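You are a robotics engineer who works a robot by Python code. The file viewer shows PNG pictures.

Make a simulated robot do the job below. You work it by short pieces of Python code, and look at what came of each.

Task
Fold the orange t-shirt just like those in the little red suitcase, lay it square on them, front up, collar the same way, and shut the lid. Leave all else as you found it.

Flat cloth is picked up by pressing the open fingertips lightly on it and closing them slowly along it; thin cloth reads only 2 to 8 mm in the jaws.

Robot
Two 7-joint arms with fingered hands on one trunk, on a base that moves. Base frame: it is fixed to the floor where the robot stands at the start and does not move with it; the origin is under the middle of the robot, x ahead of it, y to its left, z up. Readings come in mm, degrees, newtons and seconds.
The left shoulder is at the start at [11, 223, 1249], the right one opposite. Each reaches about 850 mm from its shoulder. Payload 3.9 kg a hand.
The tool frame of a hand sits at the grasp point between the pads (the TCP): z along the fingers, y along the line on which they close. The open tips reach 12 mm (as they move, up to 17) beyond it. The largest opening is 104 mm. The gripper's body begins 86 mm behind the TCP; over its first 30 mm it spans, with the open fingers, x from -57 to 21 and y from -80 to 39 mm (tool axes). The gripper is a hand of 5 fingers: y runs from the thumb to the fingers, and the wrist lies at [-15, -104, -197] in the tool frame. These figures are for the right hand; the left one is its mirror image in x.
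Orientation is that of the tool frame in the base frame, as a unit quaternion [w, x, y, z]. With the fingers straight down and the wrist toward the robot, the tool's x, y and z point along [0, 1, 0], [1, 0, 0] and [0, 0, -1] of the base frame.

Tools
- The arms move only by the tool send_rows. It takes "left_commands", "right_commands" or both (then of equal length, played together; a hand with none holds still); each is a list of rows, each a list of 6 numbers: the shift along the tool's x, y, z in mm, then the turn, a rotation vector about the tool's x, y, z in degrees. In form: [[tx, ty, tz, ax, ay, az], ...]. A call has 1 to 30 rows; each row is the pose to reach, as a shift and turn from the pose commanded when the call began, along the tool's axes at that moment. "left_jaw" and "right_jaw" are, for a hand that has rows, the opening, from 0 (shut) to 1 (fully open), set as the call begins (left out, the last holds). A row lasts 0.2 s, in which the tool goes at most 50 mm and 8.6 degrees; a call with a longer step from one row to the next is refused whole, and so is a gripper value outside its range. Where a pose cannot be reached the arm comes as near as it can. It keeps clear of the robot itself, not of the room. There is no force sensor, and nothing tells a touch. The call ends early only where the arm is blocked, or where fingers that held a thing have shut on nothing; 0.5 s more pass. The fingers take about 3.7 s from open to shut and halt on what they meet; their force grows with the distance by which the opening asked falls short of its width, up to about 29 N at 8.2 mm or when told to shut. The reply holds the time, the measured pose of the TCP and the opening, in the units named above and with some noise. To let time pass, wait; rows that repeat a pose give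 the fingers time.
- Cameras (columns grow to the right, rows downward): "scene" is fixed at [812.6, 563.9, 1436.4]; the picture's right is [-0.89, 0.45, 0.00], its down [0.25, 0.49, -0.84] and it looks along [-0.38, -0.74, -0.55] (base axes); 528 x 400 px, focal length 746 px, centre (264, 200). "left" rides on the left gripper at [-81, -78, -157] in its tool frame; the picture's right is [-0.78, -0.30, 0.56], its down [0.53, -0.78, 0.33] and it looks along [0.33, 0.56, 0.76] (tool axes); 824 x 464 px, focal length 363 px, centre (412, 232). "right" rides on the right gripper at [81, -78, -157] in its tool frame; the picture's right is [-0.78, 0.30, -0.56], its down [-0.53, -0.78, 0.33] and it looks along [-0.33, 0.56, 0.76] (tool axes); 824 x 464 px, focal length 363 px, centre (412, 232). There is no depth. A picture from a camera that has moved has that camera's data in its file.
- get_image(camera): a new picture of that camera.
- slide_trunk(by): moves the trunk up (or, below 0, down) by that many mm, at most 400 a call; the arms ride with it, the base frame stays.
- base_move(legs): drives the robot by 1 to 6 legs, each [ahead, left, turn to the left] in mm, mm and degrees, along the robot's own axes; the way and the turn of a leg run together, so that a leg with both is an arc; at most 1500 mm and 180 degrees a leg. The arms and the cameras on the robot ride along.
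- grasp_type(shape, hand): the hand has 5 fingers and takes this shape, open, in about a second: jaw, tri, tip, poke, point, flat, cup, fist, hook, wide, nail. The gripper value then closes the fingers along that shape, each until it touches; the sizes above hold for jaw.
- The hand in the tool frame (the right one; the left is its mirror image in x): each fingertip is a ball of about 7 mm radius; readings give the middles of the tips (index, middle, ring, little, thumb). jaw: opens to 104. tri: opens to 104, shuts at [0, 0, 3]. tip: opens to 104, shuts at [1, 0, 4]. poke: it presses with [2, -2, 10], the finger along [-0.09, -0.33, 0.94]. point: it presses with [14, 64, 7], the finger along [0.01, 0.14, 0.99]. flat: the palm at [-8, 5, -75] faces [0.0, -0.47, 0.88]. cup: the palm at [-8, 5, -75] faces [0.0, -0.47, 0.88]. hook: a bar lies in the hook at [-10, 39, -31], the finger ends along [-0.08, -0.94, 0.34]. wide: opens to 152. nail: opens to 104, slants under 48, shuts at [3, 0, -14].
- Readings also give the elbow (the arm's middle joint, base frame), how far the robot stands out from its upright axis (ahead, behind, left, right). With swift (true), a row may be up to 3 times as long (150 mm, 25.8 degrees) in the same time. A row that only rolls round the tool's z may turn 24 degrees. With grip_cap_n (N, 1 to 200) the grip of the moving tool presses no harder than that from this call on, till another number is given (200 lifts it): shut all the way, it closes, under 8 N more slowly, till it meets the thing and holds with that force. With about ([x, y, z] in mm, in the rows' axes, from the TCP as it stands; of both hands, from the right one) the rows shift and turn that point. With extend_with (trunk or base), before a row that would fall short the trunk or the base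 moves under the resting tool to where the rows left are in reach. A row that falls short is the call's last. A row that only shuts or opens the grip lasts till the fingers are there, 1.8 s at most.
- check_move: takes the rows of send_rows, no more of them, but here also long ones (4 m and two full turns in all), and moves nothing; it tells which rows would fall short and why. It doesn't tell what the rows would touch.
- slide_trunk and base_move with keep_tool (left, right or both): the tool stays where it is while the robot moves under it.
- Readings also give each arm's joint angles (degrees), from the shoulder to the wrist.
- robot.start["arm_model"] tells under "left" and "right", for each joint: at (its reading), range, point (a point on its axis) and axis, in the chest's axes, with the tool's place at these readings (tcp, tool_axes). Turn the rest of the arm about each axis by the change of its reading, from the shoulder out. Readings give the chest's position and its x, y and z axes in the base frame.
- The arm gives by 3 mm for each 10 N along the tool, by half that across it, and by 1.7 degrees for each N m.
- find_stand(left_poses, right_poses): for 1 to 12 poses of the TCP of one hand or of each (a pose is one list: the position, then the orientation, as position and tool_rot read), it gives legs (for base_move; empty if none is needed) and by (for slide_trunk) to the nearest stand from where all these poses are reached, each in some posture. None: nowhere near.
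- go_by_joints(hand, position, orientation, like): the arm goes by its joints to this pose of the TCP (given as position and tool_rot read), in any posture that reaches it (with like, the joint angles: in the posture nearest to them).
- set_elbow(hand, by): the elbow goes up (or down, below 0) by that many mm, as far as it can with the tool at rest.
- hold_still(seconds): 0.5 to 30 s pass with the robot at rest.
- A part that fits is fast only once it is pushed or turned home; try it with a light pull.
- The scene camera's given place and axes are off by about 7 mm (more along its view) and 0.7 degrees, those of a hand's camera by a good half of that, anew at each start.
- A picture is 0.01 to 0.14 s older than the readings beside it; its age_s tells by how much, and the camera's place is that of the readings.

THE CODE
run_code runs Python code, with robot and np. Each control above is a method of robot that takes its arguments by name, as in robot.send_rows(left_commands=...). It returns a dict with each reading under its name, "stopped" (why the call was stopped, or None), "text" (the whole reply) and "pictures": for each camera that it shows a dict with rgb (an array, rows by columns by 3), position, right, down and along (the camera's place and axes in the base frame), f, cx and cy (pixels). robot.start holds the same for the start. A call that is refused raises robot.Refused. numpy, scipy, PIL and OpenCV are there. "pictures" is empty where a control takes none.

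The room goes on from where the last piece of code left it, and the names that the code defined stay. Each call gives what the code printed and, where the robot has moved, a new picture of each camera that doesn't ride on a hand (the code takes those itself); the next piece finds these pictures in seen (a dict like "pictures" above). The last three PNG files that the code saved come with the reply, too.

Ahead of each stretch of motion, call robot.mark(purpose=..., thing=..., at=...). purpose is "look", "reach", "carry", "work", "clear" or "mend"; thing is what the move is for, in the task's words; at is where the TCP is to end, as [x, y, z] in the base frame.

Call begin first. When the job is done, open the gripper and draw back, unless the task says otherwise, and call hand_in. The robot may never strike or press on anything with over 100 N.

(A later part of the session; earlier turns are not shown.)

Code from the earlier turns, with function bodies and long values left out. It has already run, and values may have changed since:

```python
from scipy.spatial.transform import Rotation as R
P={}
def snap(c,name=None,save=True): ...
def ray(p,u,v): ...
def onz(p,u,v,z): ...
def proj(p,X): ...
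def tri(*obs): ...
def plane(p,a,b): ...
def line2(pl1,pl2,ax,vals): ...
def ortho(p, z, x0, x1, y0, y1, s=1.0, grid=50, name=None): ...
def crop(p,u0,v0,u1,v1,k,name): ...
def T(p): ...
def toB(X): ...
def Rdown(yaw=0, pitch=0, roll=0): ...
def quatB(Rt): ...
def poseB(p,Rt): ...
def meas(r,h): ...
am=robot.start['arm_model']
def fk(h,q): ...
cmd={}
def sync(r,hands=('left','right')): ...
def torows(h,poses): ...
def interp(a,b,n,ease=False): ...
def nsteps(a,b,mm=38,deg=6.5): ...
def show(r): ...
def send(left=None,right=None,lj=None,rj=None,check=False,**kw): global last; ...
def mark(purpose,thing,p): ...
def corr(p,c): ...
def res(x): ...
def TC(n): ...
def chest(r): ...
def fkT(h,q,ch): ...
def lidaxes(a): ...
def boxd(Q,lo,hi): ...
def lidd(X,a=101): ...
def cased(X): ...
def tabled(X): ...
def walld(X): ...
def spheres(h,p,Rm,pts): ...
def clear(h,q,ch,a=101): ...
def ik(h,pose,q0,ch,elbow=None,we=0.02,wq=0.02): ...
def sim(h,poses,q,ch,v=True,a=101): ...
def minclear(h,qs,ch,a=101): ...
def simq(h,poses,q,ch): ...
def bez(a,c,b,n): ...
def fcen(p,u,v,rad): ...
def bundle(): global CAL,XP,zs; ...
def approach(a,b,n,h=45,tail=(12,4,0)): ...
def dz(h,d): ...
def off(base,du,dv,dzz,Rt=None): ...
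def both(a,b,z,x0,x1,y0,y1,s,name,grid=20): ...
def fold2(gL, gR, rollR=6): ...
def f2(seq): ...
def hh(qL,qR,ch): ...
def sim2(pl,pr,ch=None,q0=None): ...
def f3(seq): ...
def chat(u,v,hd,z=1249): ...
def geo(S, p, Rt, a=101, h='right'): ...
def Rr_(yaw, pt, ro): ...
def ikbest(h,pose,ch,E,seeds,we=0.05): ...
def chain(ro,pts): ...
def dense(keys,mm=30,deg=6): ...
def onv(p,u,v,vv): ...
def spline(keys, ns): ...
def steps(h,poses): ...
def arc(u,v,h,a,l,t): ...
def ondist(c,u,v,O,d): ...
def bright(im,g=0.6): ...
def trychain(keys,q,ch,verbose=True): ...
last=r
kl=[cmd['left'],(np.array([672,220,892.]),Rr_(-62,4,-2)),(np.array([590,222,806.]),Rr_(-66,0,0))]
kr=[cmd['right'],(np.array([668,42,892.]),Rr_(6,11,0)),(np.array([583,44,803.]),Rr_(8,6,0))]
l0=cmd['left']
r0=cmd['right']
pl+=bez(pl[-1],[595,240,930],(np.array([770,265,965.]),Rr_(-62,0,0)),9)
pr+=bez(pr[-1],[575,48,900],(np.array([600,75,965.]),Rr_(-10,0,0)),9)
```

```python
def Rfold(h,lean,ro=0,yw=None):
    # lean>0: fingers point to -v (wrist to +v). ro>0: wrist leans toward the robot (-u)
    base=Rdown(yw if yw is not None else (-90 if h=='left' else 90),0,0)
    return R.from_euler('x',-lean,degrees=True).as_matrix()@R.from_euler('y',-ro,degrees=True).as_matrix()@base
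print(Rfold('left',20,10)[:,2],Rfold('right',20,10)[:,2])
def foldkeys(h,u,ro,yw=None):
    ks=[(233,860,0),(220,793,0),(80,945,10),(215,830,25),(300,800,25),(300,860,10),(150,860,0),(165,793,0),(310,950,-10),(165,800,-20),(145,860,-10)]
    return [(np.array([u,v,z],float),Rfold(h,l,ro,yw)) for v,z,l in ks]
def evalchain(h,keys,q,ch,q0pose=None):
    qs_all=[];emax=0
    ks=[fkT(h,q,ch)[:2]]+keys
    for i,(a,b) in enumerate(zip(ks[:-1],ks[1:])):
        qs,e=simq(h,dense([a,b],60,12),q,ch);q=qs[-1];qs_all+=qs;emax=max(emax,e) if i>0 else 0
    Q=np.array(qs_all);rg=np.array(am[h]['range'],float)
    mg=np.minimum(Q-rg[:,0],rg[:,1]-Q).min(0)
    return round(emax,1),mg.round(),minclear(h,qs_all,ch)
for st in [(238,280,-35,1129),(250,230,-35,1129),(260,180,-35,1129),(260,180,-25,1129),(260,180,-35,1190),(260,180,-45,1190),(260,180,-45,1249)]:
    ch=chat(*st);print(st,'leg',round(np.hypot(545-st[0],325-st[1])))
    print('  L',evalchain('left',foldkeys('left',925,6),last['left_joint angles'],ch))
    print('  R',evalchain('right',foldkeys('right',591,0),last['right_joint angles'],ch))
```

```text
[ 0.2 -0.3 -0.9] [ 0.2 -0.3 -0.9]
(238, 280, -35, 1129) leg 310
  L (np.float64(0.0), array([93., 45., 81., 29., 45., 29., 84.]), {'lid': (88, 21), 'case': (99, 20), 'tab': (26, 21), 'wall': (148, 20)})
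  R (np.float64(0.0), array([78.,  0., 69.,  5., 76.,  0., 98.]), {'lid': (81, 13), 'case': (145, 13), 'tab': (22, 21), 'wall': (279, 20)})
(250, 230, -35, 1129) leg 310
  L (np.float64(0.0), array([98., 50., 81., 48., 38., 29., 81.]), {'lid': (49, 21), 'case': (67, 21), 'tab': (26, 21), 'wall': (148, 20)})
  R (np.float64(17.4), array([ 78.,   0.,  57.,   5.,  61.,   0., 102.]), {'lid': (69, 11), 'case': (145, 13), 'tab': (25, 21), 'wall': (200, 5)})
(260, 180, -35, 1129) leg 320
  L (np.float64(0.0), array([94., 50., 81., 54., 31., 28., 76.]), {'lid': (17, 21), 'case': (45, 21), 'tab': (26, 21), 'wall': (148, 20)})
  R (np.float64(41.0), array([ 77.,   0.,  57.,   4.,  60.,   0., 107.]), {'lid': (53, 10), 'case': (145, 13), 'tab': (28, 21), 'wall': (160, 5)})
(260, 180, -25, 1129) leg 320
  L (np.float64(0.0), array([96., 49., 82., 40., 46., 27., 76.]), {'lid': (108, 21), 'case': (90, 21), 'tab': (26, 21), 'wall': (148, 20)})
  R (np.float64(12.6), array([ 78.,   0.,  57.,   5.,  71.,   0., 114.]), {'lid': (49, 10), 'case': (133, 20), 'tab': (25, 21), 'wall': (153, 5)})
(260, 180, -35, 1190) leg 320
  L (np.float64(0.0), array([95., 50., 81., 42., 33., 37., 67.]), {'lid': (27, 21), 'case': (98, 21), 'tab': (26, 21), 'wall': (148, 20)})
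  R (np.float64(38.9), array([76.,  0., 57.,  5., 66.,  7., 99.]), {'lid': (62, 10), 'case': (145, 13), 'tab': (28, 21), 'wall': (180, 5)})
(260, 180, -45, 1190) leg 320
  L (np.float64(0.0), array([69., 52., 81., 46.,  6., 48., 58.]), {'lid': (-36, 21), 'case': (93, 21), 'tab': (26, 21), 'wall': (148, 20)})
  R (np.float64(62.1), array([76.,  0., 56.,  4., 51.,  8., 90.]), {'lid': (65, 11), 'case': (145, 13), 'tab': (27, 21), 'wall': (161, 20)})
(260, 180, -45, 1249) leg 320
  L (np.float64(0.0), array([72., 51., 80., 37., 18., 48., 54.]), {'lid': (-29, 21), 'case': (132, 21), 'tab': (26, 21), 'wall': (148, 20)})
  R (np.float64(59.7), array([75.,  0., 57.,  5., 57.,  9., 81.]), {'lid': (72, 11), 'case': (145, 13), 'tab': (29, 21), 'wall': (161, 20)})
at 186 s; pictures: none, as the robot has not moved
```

```python
def beststarts(h,pose,ch,sw=(0,25,50,75)):
    sg=1 if h=='right' else -1;out=[]
    q00=np.array([30,20,-30,100,20,-60,0.]) if h=='right' else np.array([60,20,-60,70,70,-55,-15.])
    S=fkT(h,q00,ch)[2][1];W=pose[0]+pose[1]@np.array([-15*sg,-104.4,-197.2]);d=np.linalg.norm(W-S)
    if d>620: return []
    e=(W-S)/d;x=(328**2-303**2+d*d)/(2*d);rr=np.sqrt(328**2-x*x)
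    dn=np.array([0,0,-1.]);dn=dn-e*(dn@e);dn/=np.linalg.norm(dn);o=np.cross(dn,e)
    if o@ch[1][:,1]*sg>0:o=-o
    for s in sw:
        E=S+e*x+rr*(np.cos(np.radians(s))*dn+np.sin(np.radians(s))*o)
        q,er=ik(h,pose,q00,ch,elbow=E,we=0.3);q,er=ik(h,pose,q,ch);out.append((s,q,er))
    return out
def evalchain2(h,keys,q,ch):
    qs_all=[q];emax=0
    for a,b in zip(keys[:-1],keys[1:]):
        qs,e=simq(h,dense([a,b],60,12),q,ch);q=qs[-1];qs_all+=qs;emax=max(emax,e)
    Q=np.array(qs_all);rg=np.array(am[h]['range'],float)
    mg=np.minimum(Q-rg[:,0],rg[:,1]-Q).min(0);c=minclear(h,qs_all[::2],ch)
    return 'e%.0f'%emax,mg.round().astype(int).tolist(),c['lid'],c['wall'][0],c['tab']
for st in [(238,280,-35,1129),(238,280,-25,1129),(238,280,-35,1190),(238,280,-42,1249)]:
    ch=chat(*st);print(st)
    for h,ks in (('left',foldkeys('left',925,6)),('right',foldkeys('right',591,0)),('right',foldkeys('right',591,0,60))):
        for s,q,er in beststarts(h,ks[0],ch,(25,60)):
            print('  ',h,s,q.round().astype(int).tolist(),evalchain2(h,ks,q,ch))
```

```text
(238, 280, -35, 1129)
   left 25 [51, 30, -8, 59, 57, -88, -61] ('e0', [102, 39, 123, 29, 86, 10, 87], (301, 21), 148, (26, 21))
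   left 60 [60, 45, -45, 59, 86, -71, -55] ('e0', [96, 44, 93, 29, 53, 26, 86], (301, 21), 148, (26, 21))
   right 25 [45, -13, -47, 83, 63, -101, -53] ('e0', [107, 0, 69, 59, 76, 0, 98], (81, 13), 286, (34, 21))
   right 60 [65, -2, -72, 83, 89, -78, -48] ('e0', [93, 1, 59, 59, 63, 22, 97], (71, 10), 224, (34, 21))
   right 25 [40, -8, -49, 97, 49, -93, -24] ('e0', [96, 3, 75, 45, 97, 7, 126], (98, 13), 282, (34, 21))
   right 60 [62, 4, -73, 97, 69, -70, -10] ('e0', [96, 6, 57, 45, 76, 32, 132], (95, 11), 199, (34, 21))
(238, 280, -25, 1129)
   left 25 [64, 19, -19, 42, 57, -83, -68] ('e24', [84, 24, 117, 0, 90, 16, 63], (300, 21), 120, (28, 21))
   left 60 [71, 28, -54, 42, 89, -71, -64] ('e24', [83, 25, 84, 0, 56, 29, 63], (300, 21), 123, (28, 21))
   right 25 [43, -4, -43, 92, 63, -102, -47] ('e0', [100, 7, 81, 50, 84, 0, 102], (77, 10), 264, (34, 21))
   right 60 [63, 9, -69, 92, 86, -77, -40] ('e0', [96, 11, 62, 50, 64, 22, 102], (58, 10), 195, (34, 21))
   right 25 [37, -1, -45, 105, 47, -95, -19] ('e0', [91, 10, 79, 36, 98, 5, 131], (98, 13), 265, (34, 21))
   right 60 [60, 14, -70, 105, 65, -71, -3] ('e0', [98, 14, 60, 36, 78, 29, 138], (85, 10), 173, (34, 21))
(238, 280, -35, 1190)
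   left 25 [47, 28, -7, 55, 56, -82, -66] ('e0', [100, 34, 125, 7, 86, 16, 75], (301, 21), 148, (26, 21))
   left 60 [55, 42, -43, 55, 86, -66, -61] ('e0', [98, 35, 95, 7, 54, 32, 75], (301, 21), 148, (26, 21))
   right 25 [41, -11, -50, 79, 60, -96, -59] ('e0', [103, 0, 67, 60, 77, 4, 88], (81, 13), 294, (34, 21))
   right 60 [60, -1, -76, 79, 86, -74, -53] ('e0', [98, 1, 55, 60, 64, 27, 88], (76, 10), 224, (34, 21))
   right 25 [35, -6, -52, 94, 46, -86, -29] ('e0', [94, 4, 73, 46, 96, 14, 118], (98, 13), 281, (34, 21))
   right 60 [57, 5, -77, 94, 66, -64, -14] ('e0', [100, 6, 53, 46, 75, 38, 122], (98, 11), 198, (34, 21))
(238, 280, -42, 1249)
   left 25 [36, 32, 3, 57, 56, -78, -70] ('e0', [93, 42, 124, 20, 86, 19, 65], (301, 21), 148, (26, 21))
   left 60 [41, 47, -32, 57, 84, -62, -64] ('e0', [92, 46, 105, 20, 55, 37, 65], (301, 21), 148, (26, 21))
   right 25 [39, -16, -55, 66, 59, -89, -70] ('e20', [103, 0, 57, 38, 66, 11, 72], (81, 13), 301, (34, 21))
   right 60 [56, -9, -81, 66, 87, -71, -64] ('e20', [100, 0, 53, 38, 66, 31, 72], (81, 13), 252, (34, 21))
   right 25 [33, -9, -58, 83, 47, -78, -38] ('e0', [96, 0, 66, 55, 91, 23, 106], (98, 13), 299, (34, 21))
   right 60 [54, -2, -83, 83, 67, -58, -24] ('e0', [103, 0, 48, 55, 72, 45, 107], (98, 13), 223, (34, 21))
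at 186 s; pictures: none, as the robot has not moved
```

```python
def foldkeys2(h,u,ro):
    ks=[(233,860,0),(220,793,0),(85,945,10),(215,830,25),(270,800,25),(280,860,10),(115,860,0),(130,793,0),(265,950,-8),(130,800,-18),(110,860,-10)]
    return [(np.array([u,v,z],float),Rfold(h,l,ro,None if h=='left' else (90 if z<900 else 80))) for v,z,l in ks]
for st in [(245,250,-35,1129),(245,250,-32,1129),(241,270,-34,1140)]:
    ch=chat(*st);print(st,'leg',round(np.hypot(545-st[0],325-st[1])))
    for h,ks in (('left',foldkeys2('left',925,6)),('right',foldkeys2('right',591,0))):
        for s,q,er in beststarts(h,ks[0],ch,(40,60)):
            print('  ',h,s,q.round().astype(int).tolist(),fkT(h,q,ch)[2][3],evalchain2(h,ks,q,ch))
print(last['text'])
```

```text
(245, 250, -35, 1129) leg 309
   left 40 [49, 40, -18, 64, 70, -83, -58] [662.9 478.  977.7] ('e0', [99, 42, 113, 34, 74, 17, 89], (298, 21), 148, (27, 21))
   left 60 [56, 49, -40, 64, 87, -72, -55] [ 673.6  510.3 1017.3] ('e0', [100, 46, 95, 34, 54, 26, 87], (298, 21), 148, (27, 21))
   right 40 [52, -9, -60, 84, 73, -90, -46] [374.5 -30.  942.7] ('e0', [106, 1, 70, 53, 78, 12, 99], (52, 13), 235, (34, 21))
   right 60 [64, -4, -74, 84, 87, -77, -44] [388.  -72.2 994.1] ('e0', [94, 2, 58, 53, 64, 27, 99], (50, 12), 194, (34, 21))
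(245, 250, -32, 1129) leg 309
   left 40 [53, 37, -23, 60, 70, -82, -59] [658.9 474.7 985.3] ('e0', [100, 37, 110, 25, 74, 18, 87], (298, 21), 148, (27, 21))
   left 60 [60, 45, -45, 60, 87, -72, -57] [ 669.   504.8 1022.3] ('e0', [96, 40, 92, 25, 54, 27, 86], (298, 21), 148, (27, 21))
   right 40 [52, -7, -59, 87, 73, -90, -44] [381.3 -36.6 938.6] ('e0', [107, 3, 71, 50, 78, 12, 101], (52, 13), 228, (34, 21))
   right 60 [64, -1, -73, 87, 86, -76, -42] [395.9 -79.7 991.4] ('e0', [95, 5, 59, 50, 64, 27, 100], (49, 12), 186, (34, 21))
(241, 270, -34, 1140) leg 309
   left 40 [52, 36, -22, 59, 70, -81, -59] [660.5 481.1 992.4] ('e0', [98, 35, 111, 15, 74, 20, 87], (298, 21), 148, (27, 21))
   left 60 [59, 44, -44, 59, 86, -71, -57] [ 671.9  510.3 1028.8] ('e0', [96, 36, 93, 15, 55, 29, 85], (298, 21), 148, (27, 21))
   right 40 [52, -6, -58, 84, 73, -90, -49] [366.2 -21.6 948.6] ('e0', [107, 4, 71, 53, 77, 13, 96], (52, 13), 245, (34, 21))
   right 60 [63, -1, -73, 84, 88, -77, -46] [379.3 -64.1 999.7] ('e0', [95, 6, 58, 53, 63, 28, 95], (52, 12), 204, (34, 21))
time: 186.4
left_position: [528.3, 621.6, 964.6]
left_tool_rot: [0.0, 0.873, 0.487, -0.001]
left_opening: 44.6
left_shape: jaw
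left_fingertips: [[-5.9, 28.9, 4.0], [10.4, 28.8, 4.3], [26.9, 28.8, -0.2], [42.2, 32.0, -12.0], [-0.9, -30.2, 3.1]]
left_joint angles: [66.0, 19.5, -67.4, 78.7, 71.2, -61.8, -10.5]
left_elbow: [161.0, 787.0, 1128.0]
right_position: [478.4, 371.6, 964.3]
right_tool_rot: [0.0, 0.569, 0.823, -0.001]
right_opening: 43.3
right_shape: jaw
right_fingertips: [[5.7, 29.2, 4.1], [-10.9, 29.5, 3.8], [-28.3, 29.2, 0.5], [-42.6, 30.7, -11.9], [0.0, -29.5, 2.8]]
right_joint angles: [10.7, 19.7, -16.2, 138.3, 4.4, -109.7, 32.4]
right_elbow: [302.0, 123.0, 948.0]
left joints allow a turn about the tool's z of: [70.0, -160.0]
right joints allow a turn about the tool's z of: [10.0, -250.0]
trunk travel left (down, up): [-364.0, 28.0]
robot x, y, heading: [61.9, 362.0, 30.3]
stands out: [600.0, 320.0, 390.0, 400.0]
chest position: [37.9, 347.8, 1249.5]
chest axes: [[0.8618, 0.5072, -0.0049], [-0.5072, 0.8619, 0.0004], [0.0045, 0.0021, 1.0]]
at 186 s; pictures: none, as the robot has not moved
```

```python
mark('reach','orange t-shirt',[925,233,860])
r=robot.base_move(legs=[[0,-19,-33]],keep_tool='both');last=r;sync(r);show(r);print(r['stopped'])
r=robot.slide_trunk(by=-115,keep_tool='both');last=r;sync(r);show(r);CH=chest(r);print(CH[1].round(3))
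```

```text
t 191.5 stopped None base [233.  261.6] -33.2 chest [ 209.9  280.3 1249.9]
  left [770.7 265.1 964.5] open 44.6 err [0. 0. 0.] 0.0 elbow [ 615.1  641.2 1179. ] q [ 50.1  70.9 -58.5 111.4  69.9 -51.4  10.3]
  right [600.7  75.4 965. ] open 43.3 err [0. 0. 0.] 0.0 elbow [273.1  -5.8 971. ] q [ 29.1  -1.4 -42.1 112.4   5.4 -99.6  24. ]
None
t 194.6 stopped None base [233.  261.6] -33.2 chest [ 227.   268.7 1134.2]
  left [770.9 265.1 965.9] open 44.6 err [0. 0. 0.] 0.0 elbow [ 631.5  639.6 1092. ] q [ 64.7  74.4 -49.6 117.6  81.3 -67.6  11.6]
  right [600.8  75.3 965.6] open 43.3 err [0. 0. 0.] 0.0 elbow [362.3 -88.8 946. ] q [  57.4    2.4  -48.   118.1   27.1 -115.3   43.4]
[[ 0.8  0.5  0.1]
 [-0.5  0.8 -0. ]
 [-0.1 -0.   1. ]]
at 195 s; pictures: scene
```

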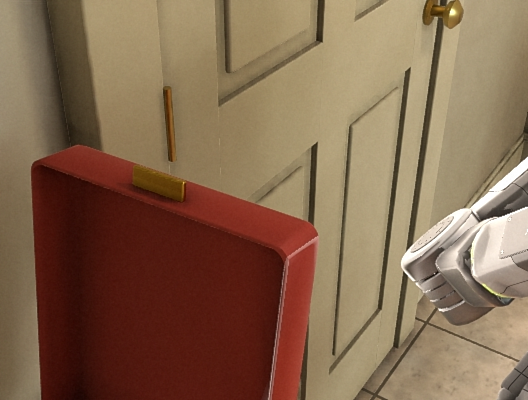

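```python
snap('left','L61',False);snap('right','R61',False)
both('L61','R61',795,530,760,130,330,3,'o61',grid=20)
both('L61','R61',788,840,1000,130,330,3,'o61b',grid=20)
print(np.degrees(np.arccos(CH[1][2,2])))
```

```text
4.2886246092193385
at 195 s; pictures: o61.png, o61b.png
```

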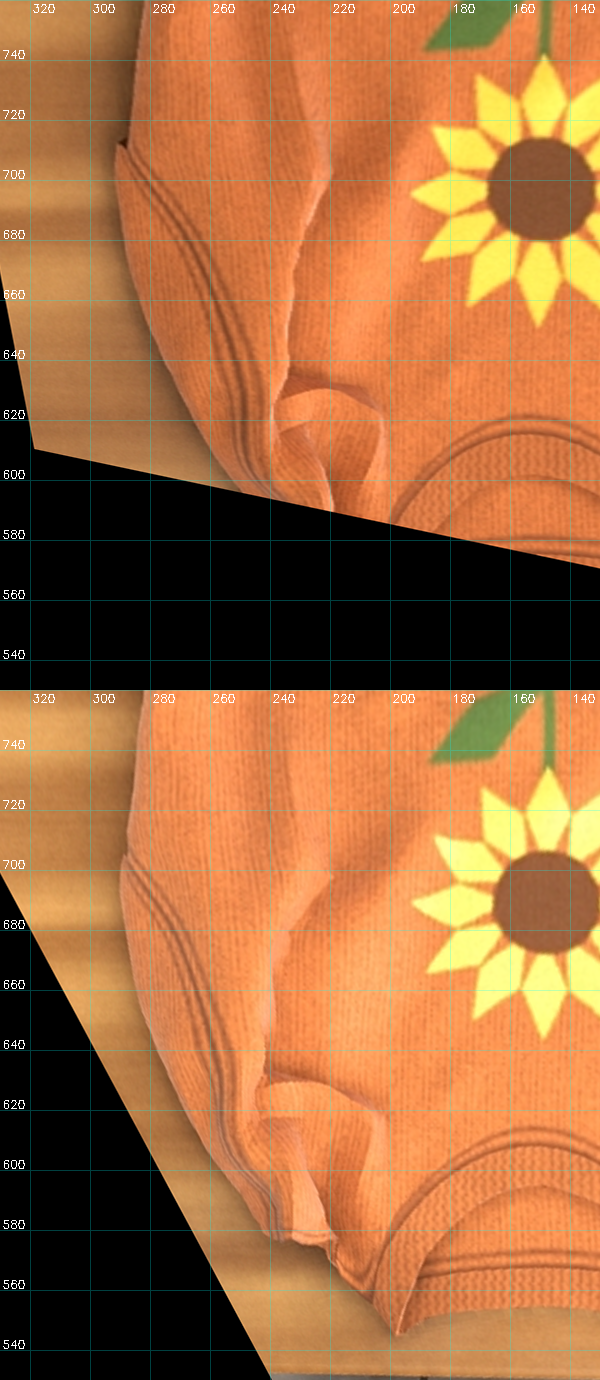

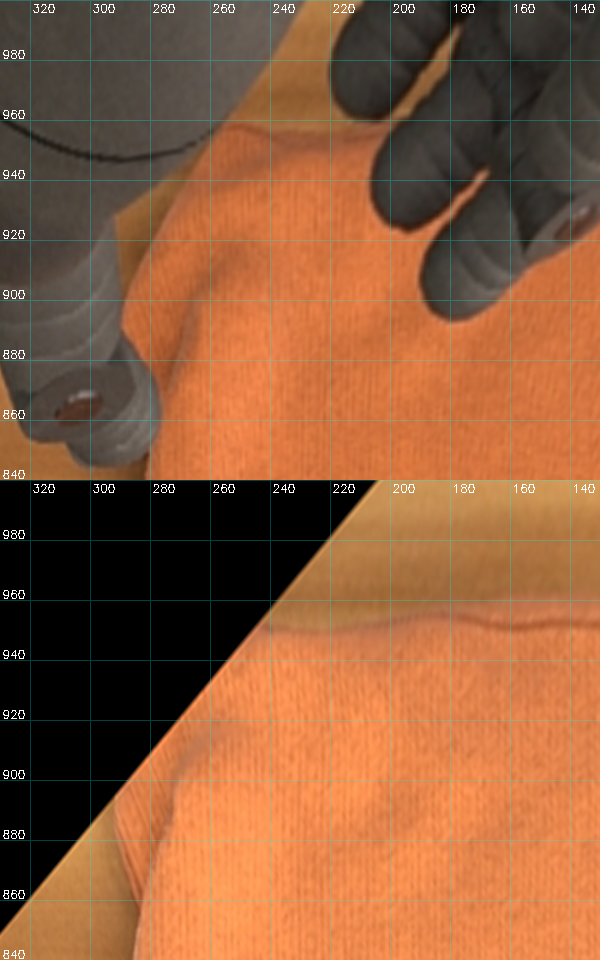

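```python
aL=(np.array([905,236,890.]),Rfold('left',0,6));aR=(np.array([606,221,870.]),Rfold('right',-3,0))
n=14
pl=interp(cmd['left'],aL,n,True);pr=interp(cmd['right'],aR,n,False)
print(steps('left',pl),steps('right',pr))
ql,qr=sim2(pl,pr)
qs,e=simq('right',pr,last['right_joint angles'],CH)
for q in qs[::2]:print(q.round(),fkT('right',q,CH)[2][3])
print(evalchain2('left',foldkeys2('left',915,6),ql,CH));print(evalchain2('right',foldkeys2('right',598,0),qr,CH))
```

```text
(np.float64(13.9), np.float64(2.5)) (np.float64(12.5), np.float64(7.2))
L 0.0 [ 66.  54. -52.  74.  93. -69. -48.] [ 677.7  543.  1045.9] {'lid': (372, 21), 'case': (327, 21), 'tab': (130, 21), 'wall': (168, 20)}
R 0.0 [ 56.  -7. -56.  85.  75. -91. -48.] [383.4 -38.1 940.9] {'lid': (138, 10), 'case': (236, 20), 'tab': (112, 21), 'wall': (257, 5)}
hands (126, 23, 23)
[  56.    3.  -48.  118.   30. -111.   39.] [357.  -89.1 941.6]
[  55.    4.  -49.  117.   37. -103.   28.] [348.4 -91.3 933.7]
[ 54.   5. -49. 114.  44. -96.  16.] [343.9 -90.8 928.6]
[ 53.   4. -50. 110.  51. -92.   3.] [344.5 -87.  926.4]
[ 53.   2. -51. 104.  59. -89. -11.] [350.4 -79.  926.9]
[ 54.  -0. -53.  97.  66. -88. -26.] [361.1 -66.3 930.2]
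[ 55.  -4. -55.  89.  72. -90. -41.] [375.3 -48.7 936.5]
('e0', [94, 48, 86, 41, 46, 31, 87], (290, 21), 158, (27, 21))
('e0', [103, 3, 71, 51, 78, 12, 100], (51, 13), 233, (34, 21))
at 195 s; pictures: none, as the robot has not moved
```

```python
mark('reach','orange t-shirt',aR[0])
r=send(left=pl,right=pr)
snap('left','L62');snap('right','R62')
both('L62','R62',790,520,1000,60,360,1.5,'o62',grid=20)
```

```text
t 198.6 stopped None base [233.  261.6] -33.2 chest [ 227.9  268.5 1133.9]
  left [904.4 234.8 888.6] open 44.6 err [-0.6 -1.2 -1.4] 0.2 elbow [ 677.6  542.6 1045. ] q [ 65.9  53.9 -51.2  74.6  91.9 -69.4 -47.5]
  right [605.4 220.6 869.5] open 43.3 err [-0.6 -0.4 -0.5] 0.1 elbow [391.2 -79.2 978. ] q [ 65.   -1.2 -67.2  85.9  86.2 -79.8 -45.5]
at 199 s; pictures: scene, L62.png, R62.png, o62.png
```

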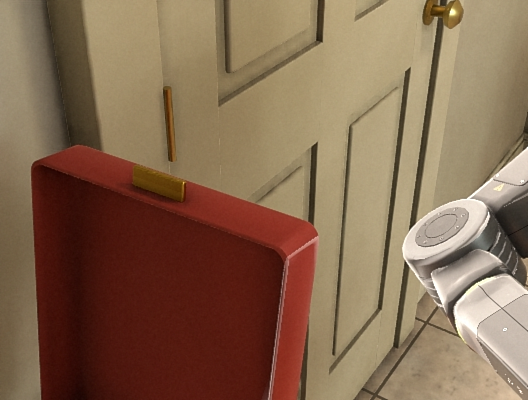

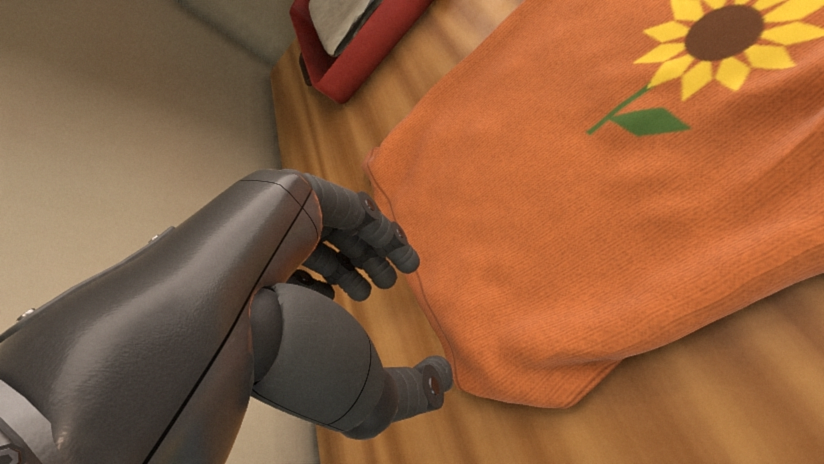

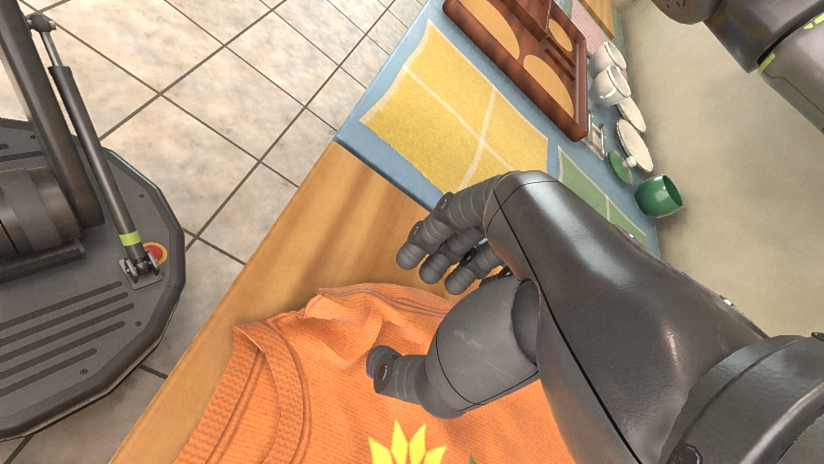

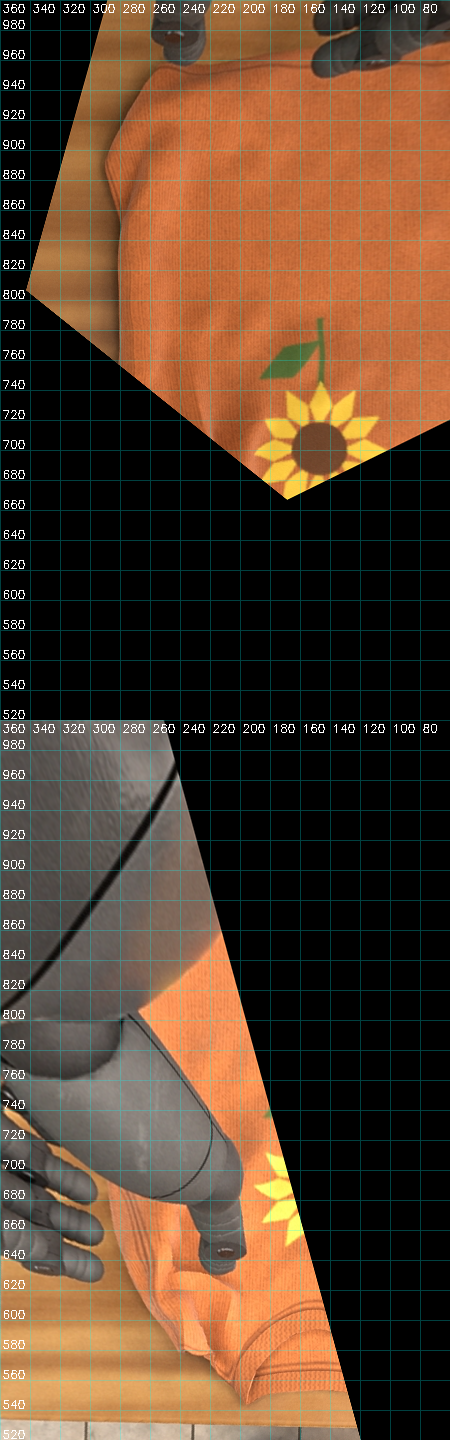

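```python
CH=chest(last)
g=(np.array([607,222,794.]),Rfold('right',-3,0))
pr=interp(cmd['right'],off(g,0,0,20),3)+[off(g,0,0,9),off(g,0,0,3),g]
mark('mend','orange t-shirt',g[0])
r=send(right=pr)
snap('right','R63')
r=send(right=interp(g,off(g,-1,20,-1.5),7),rj=0.81)
snap('right','R64')
```

```text
t 200.1 stopped None base [233.  261.6] -33.2 chest [ 227.7  268.5 1134. ]
  left [904.2 234.8 888.8] open 44.6 err [-0.8 -1.2 -1.2] 0.2 elbow [ 677.6  542.6 1045. ] q [ 65.9  53.8 -51.2  74.5  91.9 -69.4 -47.5]
  right [606.  221.8 794.4] open 43.4 err [-1.  -0.2  0.4] 0.2 elbow [374. -69. 946.] q [ 58.5  -0.9 -70.9  80.8  82.3 -74.8 -52.9]
t 202.0 stopped None base [233.  261.6] -33.2 chest [ 227.6  268.4 1133.6]
  left [904.2 234.6 888.6] open 44.6 err [-0.8 -1.4 -1.4] 0.2 elbow [ 677.6  542.6 1044. ] q [ 65.9  53.8 -51.2  74.5  92.  -69.4 -47.5]
  right [605.3 240.6 793.9] open 52.3 err [-0.7 -1.4  1.4] 0.4 elbow [391.5 -74.7 974. ] q [ 64.9  -1.5 -80.1  80.5  88.5 -67.  -50.1]
at 202 s; pictures: scene, R63.png, R64.png
```

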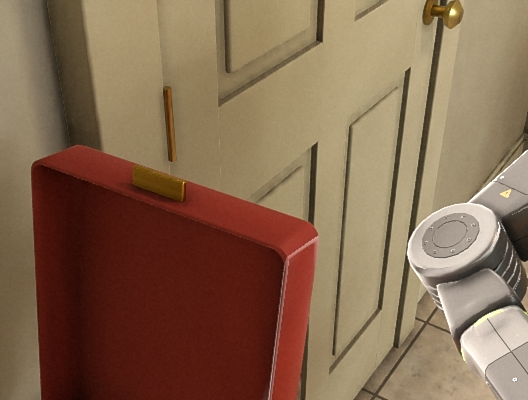

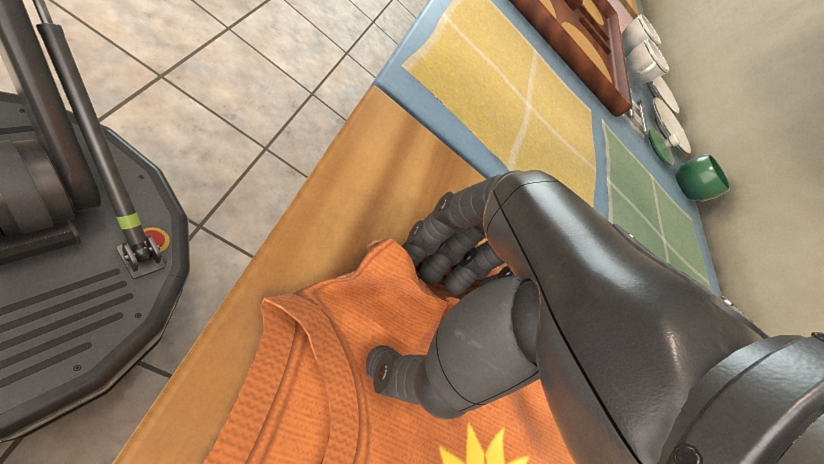

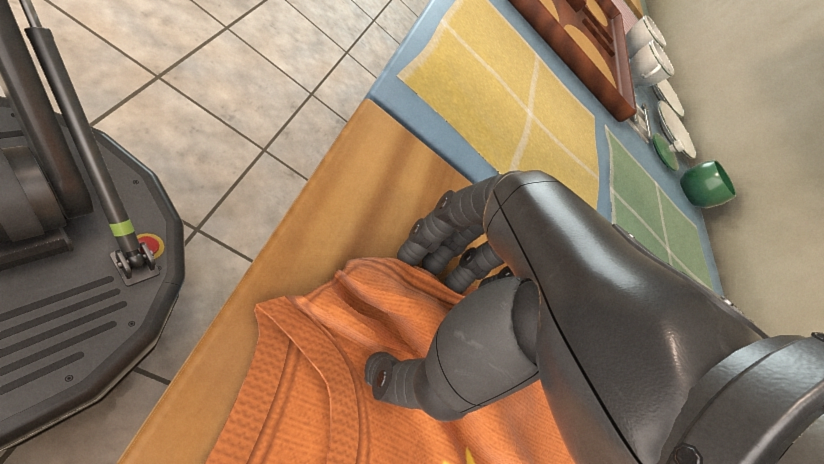

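```python
print('\n'.join(l for l in last['text'].split('\n') if 'right_' in l))
snap('right','R65',False)
crop(P['R65'],230,200,530,440,3,'c65')
ortho(TC('R65'),790,530,720,130,330,3,20,'o65');
```

```text
right_position: [398.6, 515.2, 793.9]
right_tool_rot: [-0.005, -0.263, 0.965, 0.022]
right_opening: 52.3
right_shape: jaw
right_fingertips: [[6.0, 31.4, 4.1], [-11.9, 35.3, 4.0], [-27.5, 29.7, 1.3], [-42.3, 32.0, -11.5], [0.1, -32.9, 2.3]]
right_joint angles: [64.9, -1.5, -80.1, 80.5, 88.5, -67.0, -50.1]
right_elbow: [375.0, 135.0, 974.0]
at 202 s; pictures: c65.png, o65.png
```

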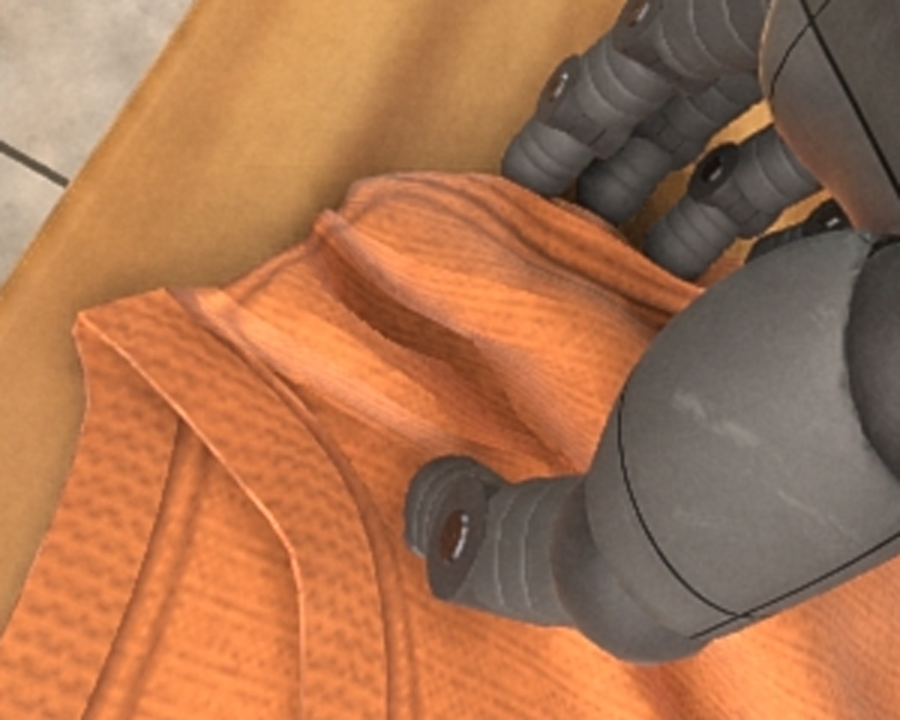

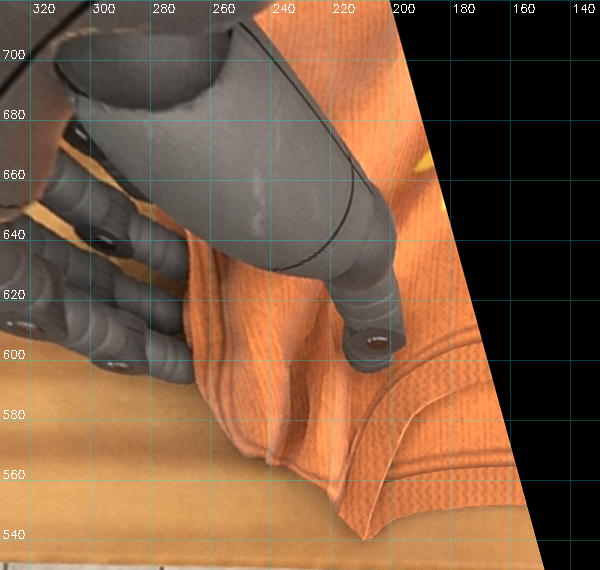

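```python
CH=chest(last)
c0=cmd['right']
Rl=Rfold('right',10,0)
pr=[off(c0,0,0,8),off(c0,-3,-3,20,Rfold('right',1,0)),(np.array([597,228,820.]),Rfold('right',6,0)),(np.array([592,220,817.]),Rl),(np.array([591,219,808.]),Rl),(np.array([591,219,801.]),Rl),(np.array([591,219,798.]),Rl)]
print(steps('right',pr))
mark('mend','orange t-shirt',[591,251,798])
r=send(right=pr,rj=0.43)
snap('right','R66')
r=send(right=interp(cmd['right'],(np.array([591,250,797.5]),Rl),4))
snap('right','R67',False)
crop(P['R67'],230,200,530,440,3,'c67')
ortho(TC('R67'),788,530,720,130,330,3,20,'o67');
```

```text
(np.float64(14.6), np.float64(5.0))
t 204.0 stopped None base [233.  261.6] -33.2 chest [ 227.7  268.6 1133.6]
  left [904.2 234.8 888.8] open 44.6 err [-0.8 -1.2 -1.2] 0.2 elbow [ 677.6  542.6 1045. ] q [ 65.9  53.8 -51.2  74.6  91.9 -69.4 -47.5]
  right [589.8 218.8 799. ] open 43.6 err [-1.2 -0.2  1. ] 0.2 elbow [ 409.6  -85.4 1022. ] q [ 74.7  -1.8 -89.6  85.6  87.1 -67.8 -39.2]
t 205.3 stopped None base [233.  261.6] -33.2 chest [ 227.8  268.5 1133.6]
  left [904.3 234.7 888.7] open 44.6 err [-0.7 -1.3 -1.3] 0.2 elbow [ 677.6  542.6 1045. ] q [ 65.9  53.8 -51.2  74.6  91.9 -69.4 -47.4]
  right [590.3 249.3 798.6] open 44.2 err [-0.7 -0.7  1.1] 0.2 elbow [ 419.7  -62.3 1020. ] q [ 74.2  -6.1 -90.1  83.7  85.6 -67.4 -36.6]
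at 206 s; pictures: scene, R66.png, c67.png, o67.png
```

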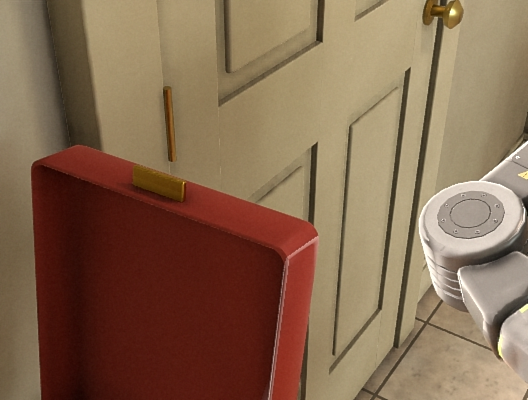

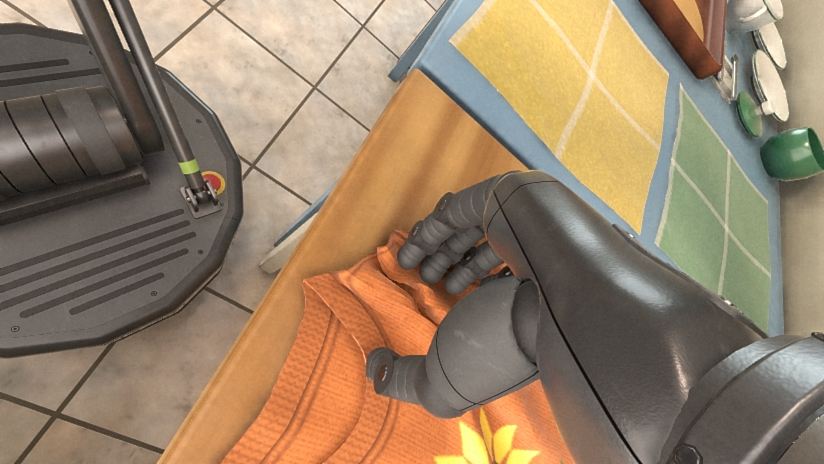

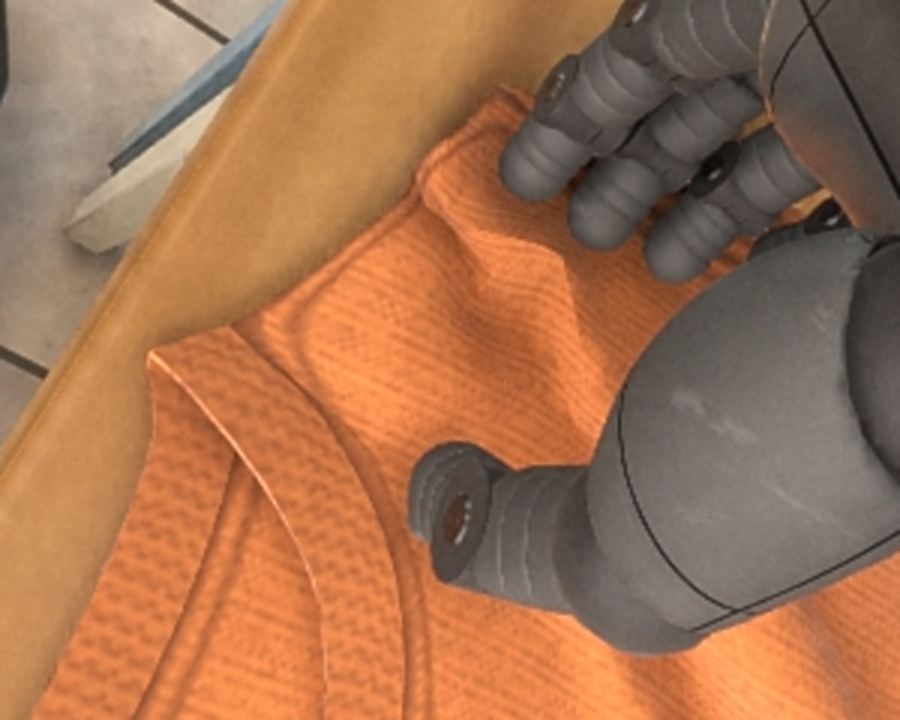

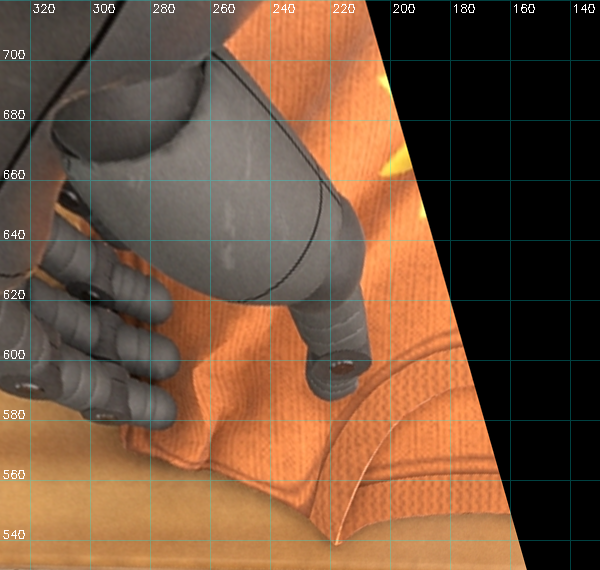

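```python
snap('left','L67',False)
ortho(TC('L67'),784,640,1000,-40,340,2,20,'o67L');
```

```text
at 206 s; pictures: o67L.png
```

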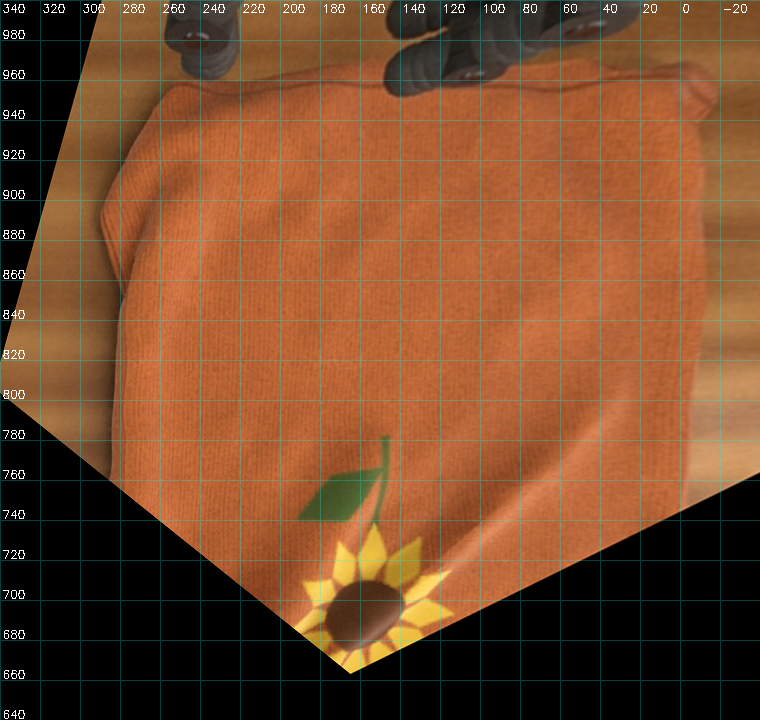

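```python
CH=chest(last)
gL=(np.array([901,233,792.]),Rfold('left',0,3));gR=(np.array([591,249,792.3]),Rfold('right',-1,0))
pl=interp(cmd['left'],off(gL,0,0,22),3)+[off(gL,0,0,9),off(gL,0,0,3),gL]
pr=interp(cmd['right'],gR,6)
mark('reach','orange t-shirt',gL[0])
r=send(left=pl,right=pr)
mark('work','orange t-shirt',gL[0])
r=send(left=[gL]*2,right=[gR]*2,lj=0,rj=0,grip_cap_n=18)
snap('left','L68');snap('right','R68')
print('\n'.join(l for l in last['text'].split('\n') if 'fingertips' in l))
```

```text
t 207.2 stopped None base [233.  261.6] -33.2 chest [ 226.7  268.5 1134.5]
  left [900.4 231.6 793.5] open 45.0 err [-0.6 -1.4  1.5] 0.3 elbow [ 669.8  527.5 1010. ] q [ 58.2  49.5 -52.6  66.3  93.9 -62.2 -55.4]
  right [590.  248.6 793.6] open 43.7 err [-1.  -0.4  1.3] 0.3 elbow [396.3 -82.2 991. ] q [ 68.4  -0.8 -86.   84.2  89.9 -62.6 -45.6]
t 210.3 stopped None base [233.  261.6] -33.2 chest [ 226.8  268.6 1134.4]
  left [901.2 231.2 794.2] open 0.0 err [ 0.2 -1.8  2.2] 0.3 elbow [ 669.8  527.5 1010. ] q [ 58.2  49.5 -52.6  66.3  94.  -62.1 -55.6]
  right [590.2 248.8 793.7] open 0.0 err [-0.8 -0.2  1.4] 0.2 elbow [396.3 -82.2 991. ] q [ 68.5  -0.9 -86.   84.1  89.9 -62.7 -45.6]
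left_fingertips: [[-9.7, 3.1, 3.6], [9.5, 3.1, 4.5], [27.4, 0.6, 0.0], [43.0, 0.8, -12.0], [-0.5, -11.6, 3.4]]
right_fingertips: [[1.8, 3.7, 4.6], [-10.5, 3.9, 3.5], [-28.3, -0.6, -1.1], [-43.1, 2.1, -12.1], [-1.2, -11.9, 4.1]]
at 210 s; pictures: scene, L68.png, R68.png
```

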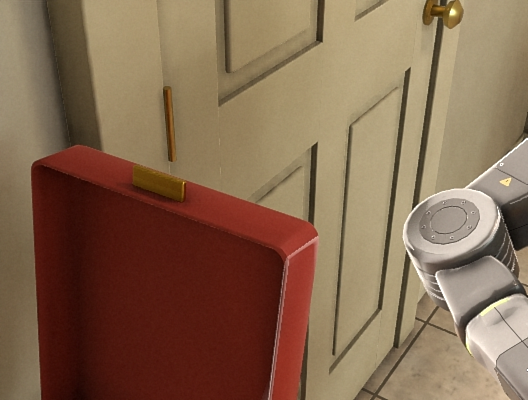

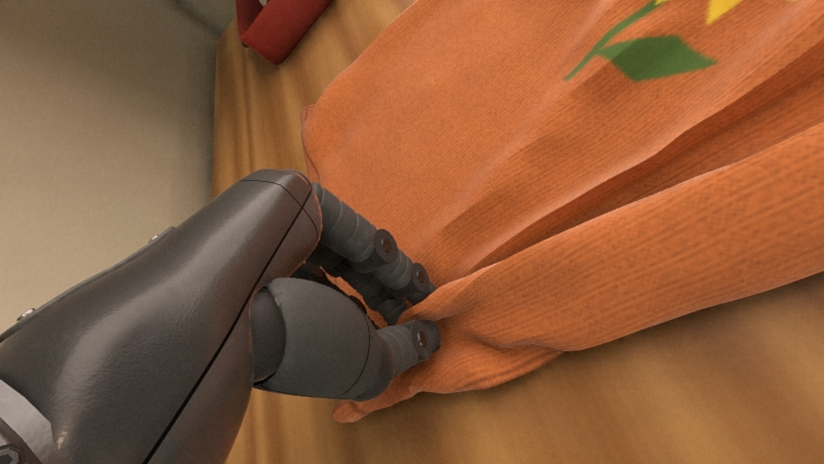

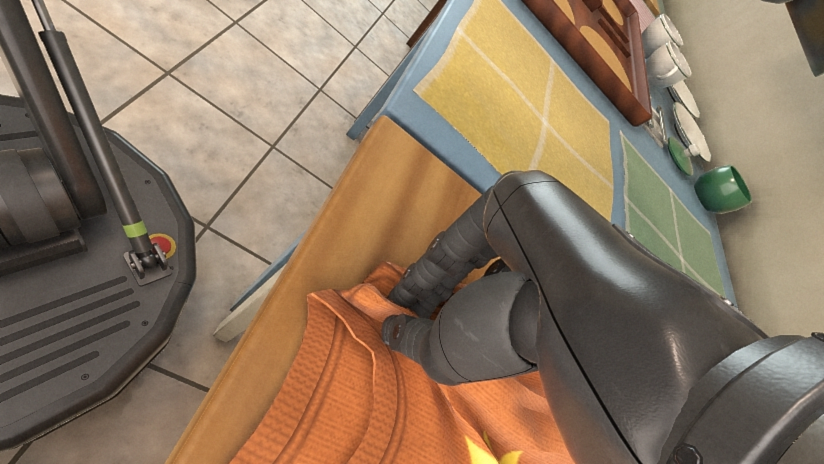

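```python
CH=chest(last)
kl=[cmd['left'],(np.array([902,215,825.]),Rfold('left',2,4)),(np.array([903,160,890.]),Rfold('left',5,6)),(np.array([903,105,955.]),Rfold('left',8,6))]
kr=[cmd['right'],(np.array([590,228,825.]),Rfold('right',2,0)),(np.array([589,167,890.]),Rfold('right',5,0)),(np.array([588,108,955.]),Rfold('right',8,0))]
pl=spline(kl,[3,4,5]);pr=spline(kr,[3,4,5])
print(steps('left',pl),steps('right',pr));sim2(pl,pr)
```

```text
(np.float64(22.7), np.float64(1.0)) (np.float64(23.8), np.float64(1.0))
L 0.0 [ 76.  39. -53.  65.  89. -67. -42.] [ 700.   453.2 1060.2] {'lid': (301, 21), 'case': (247, 21), 'tab': (42, 21), 'wall': (168, 13)}
R 0.0 [ 87.  12. -75.  91. 104. -83. -45.] [ 377.4 -158.4 1096.3] {'lid': (69, 9), 'case': (252, 9), 'tab': (42, 21), 'wall': (190, 5)}
hands (151, 23, 16)
at 210 s; pictures: none, as the robot has not moved
```

```python
mark('work','orange t-shirt',pl[-1][0])
r=send(left=pl,right=pr)
snap('left','L69');snap('right','R69')
```

```text
t 213.3 stopped None base [233.  261.6] -33.2 chest [ 227.8  267.4 1134.4]
  left [901.8 103.5 954.8] open 0.0 err [-1.2 -1.5 -0.2] 0.2 elbow [ 699.6  454.1 1060. ] q [ 75.7  39.  -52.3  66.3  89.2 -67.5 -40.9]
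  right [586.9 107.8 954.7] open 0.0 err [-1.1 -0.2 -0.3] 0.3 elbow [ 376.4 -161.1 1098. ] q [ 87.4  12.5 -75.3  92.1 104.1 -82.6 -44.2]
at 214 s; pictures: scene, L69.png, R69.png
```

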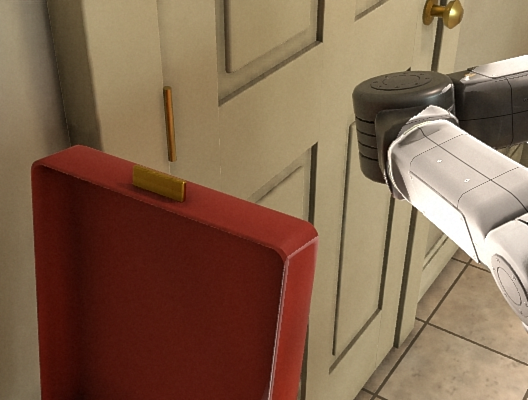

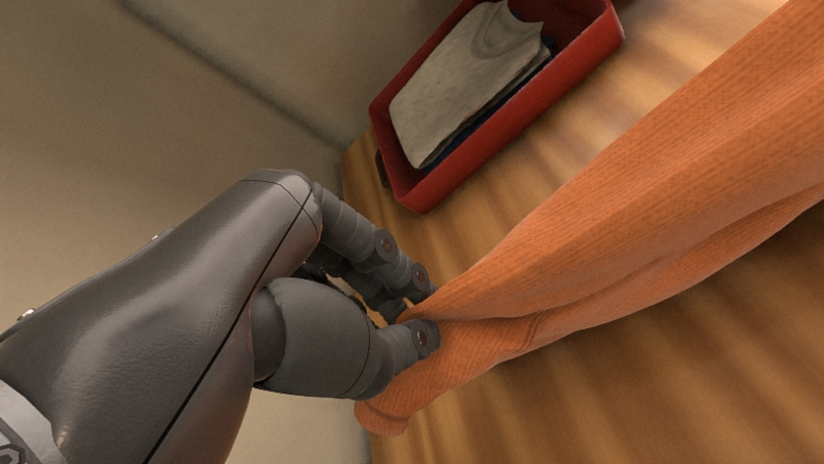

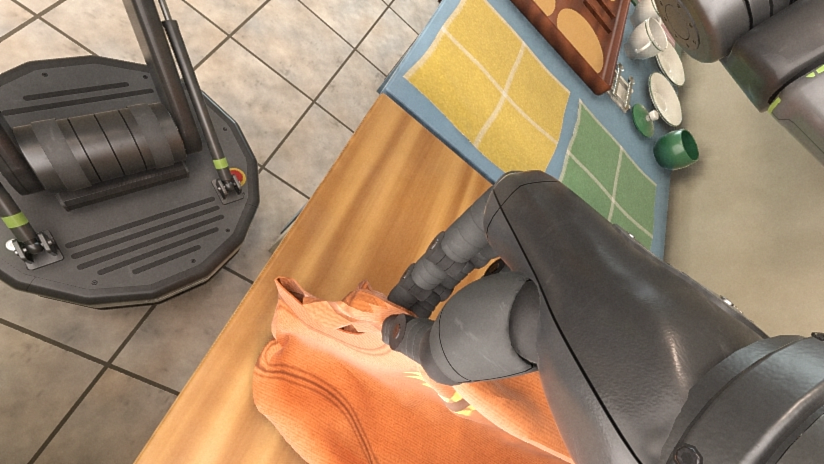

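```python
crop(P['L69'],330,220,680,450,3,'c69L');crop(P['R69'],230,250,500,464,4,'c69R')
```

```text
at 214 s; pictures: c69L.png, c69R.png
```

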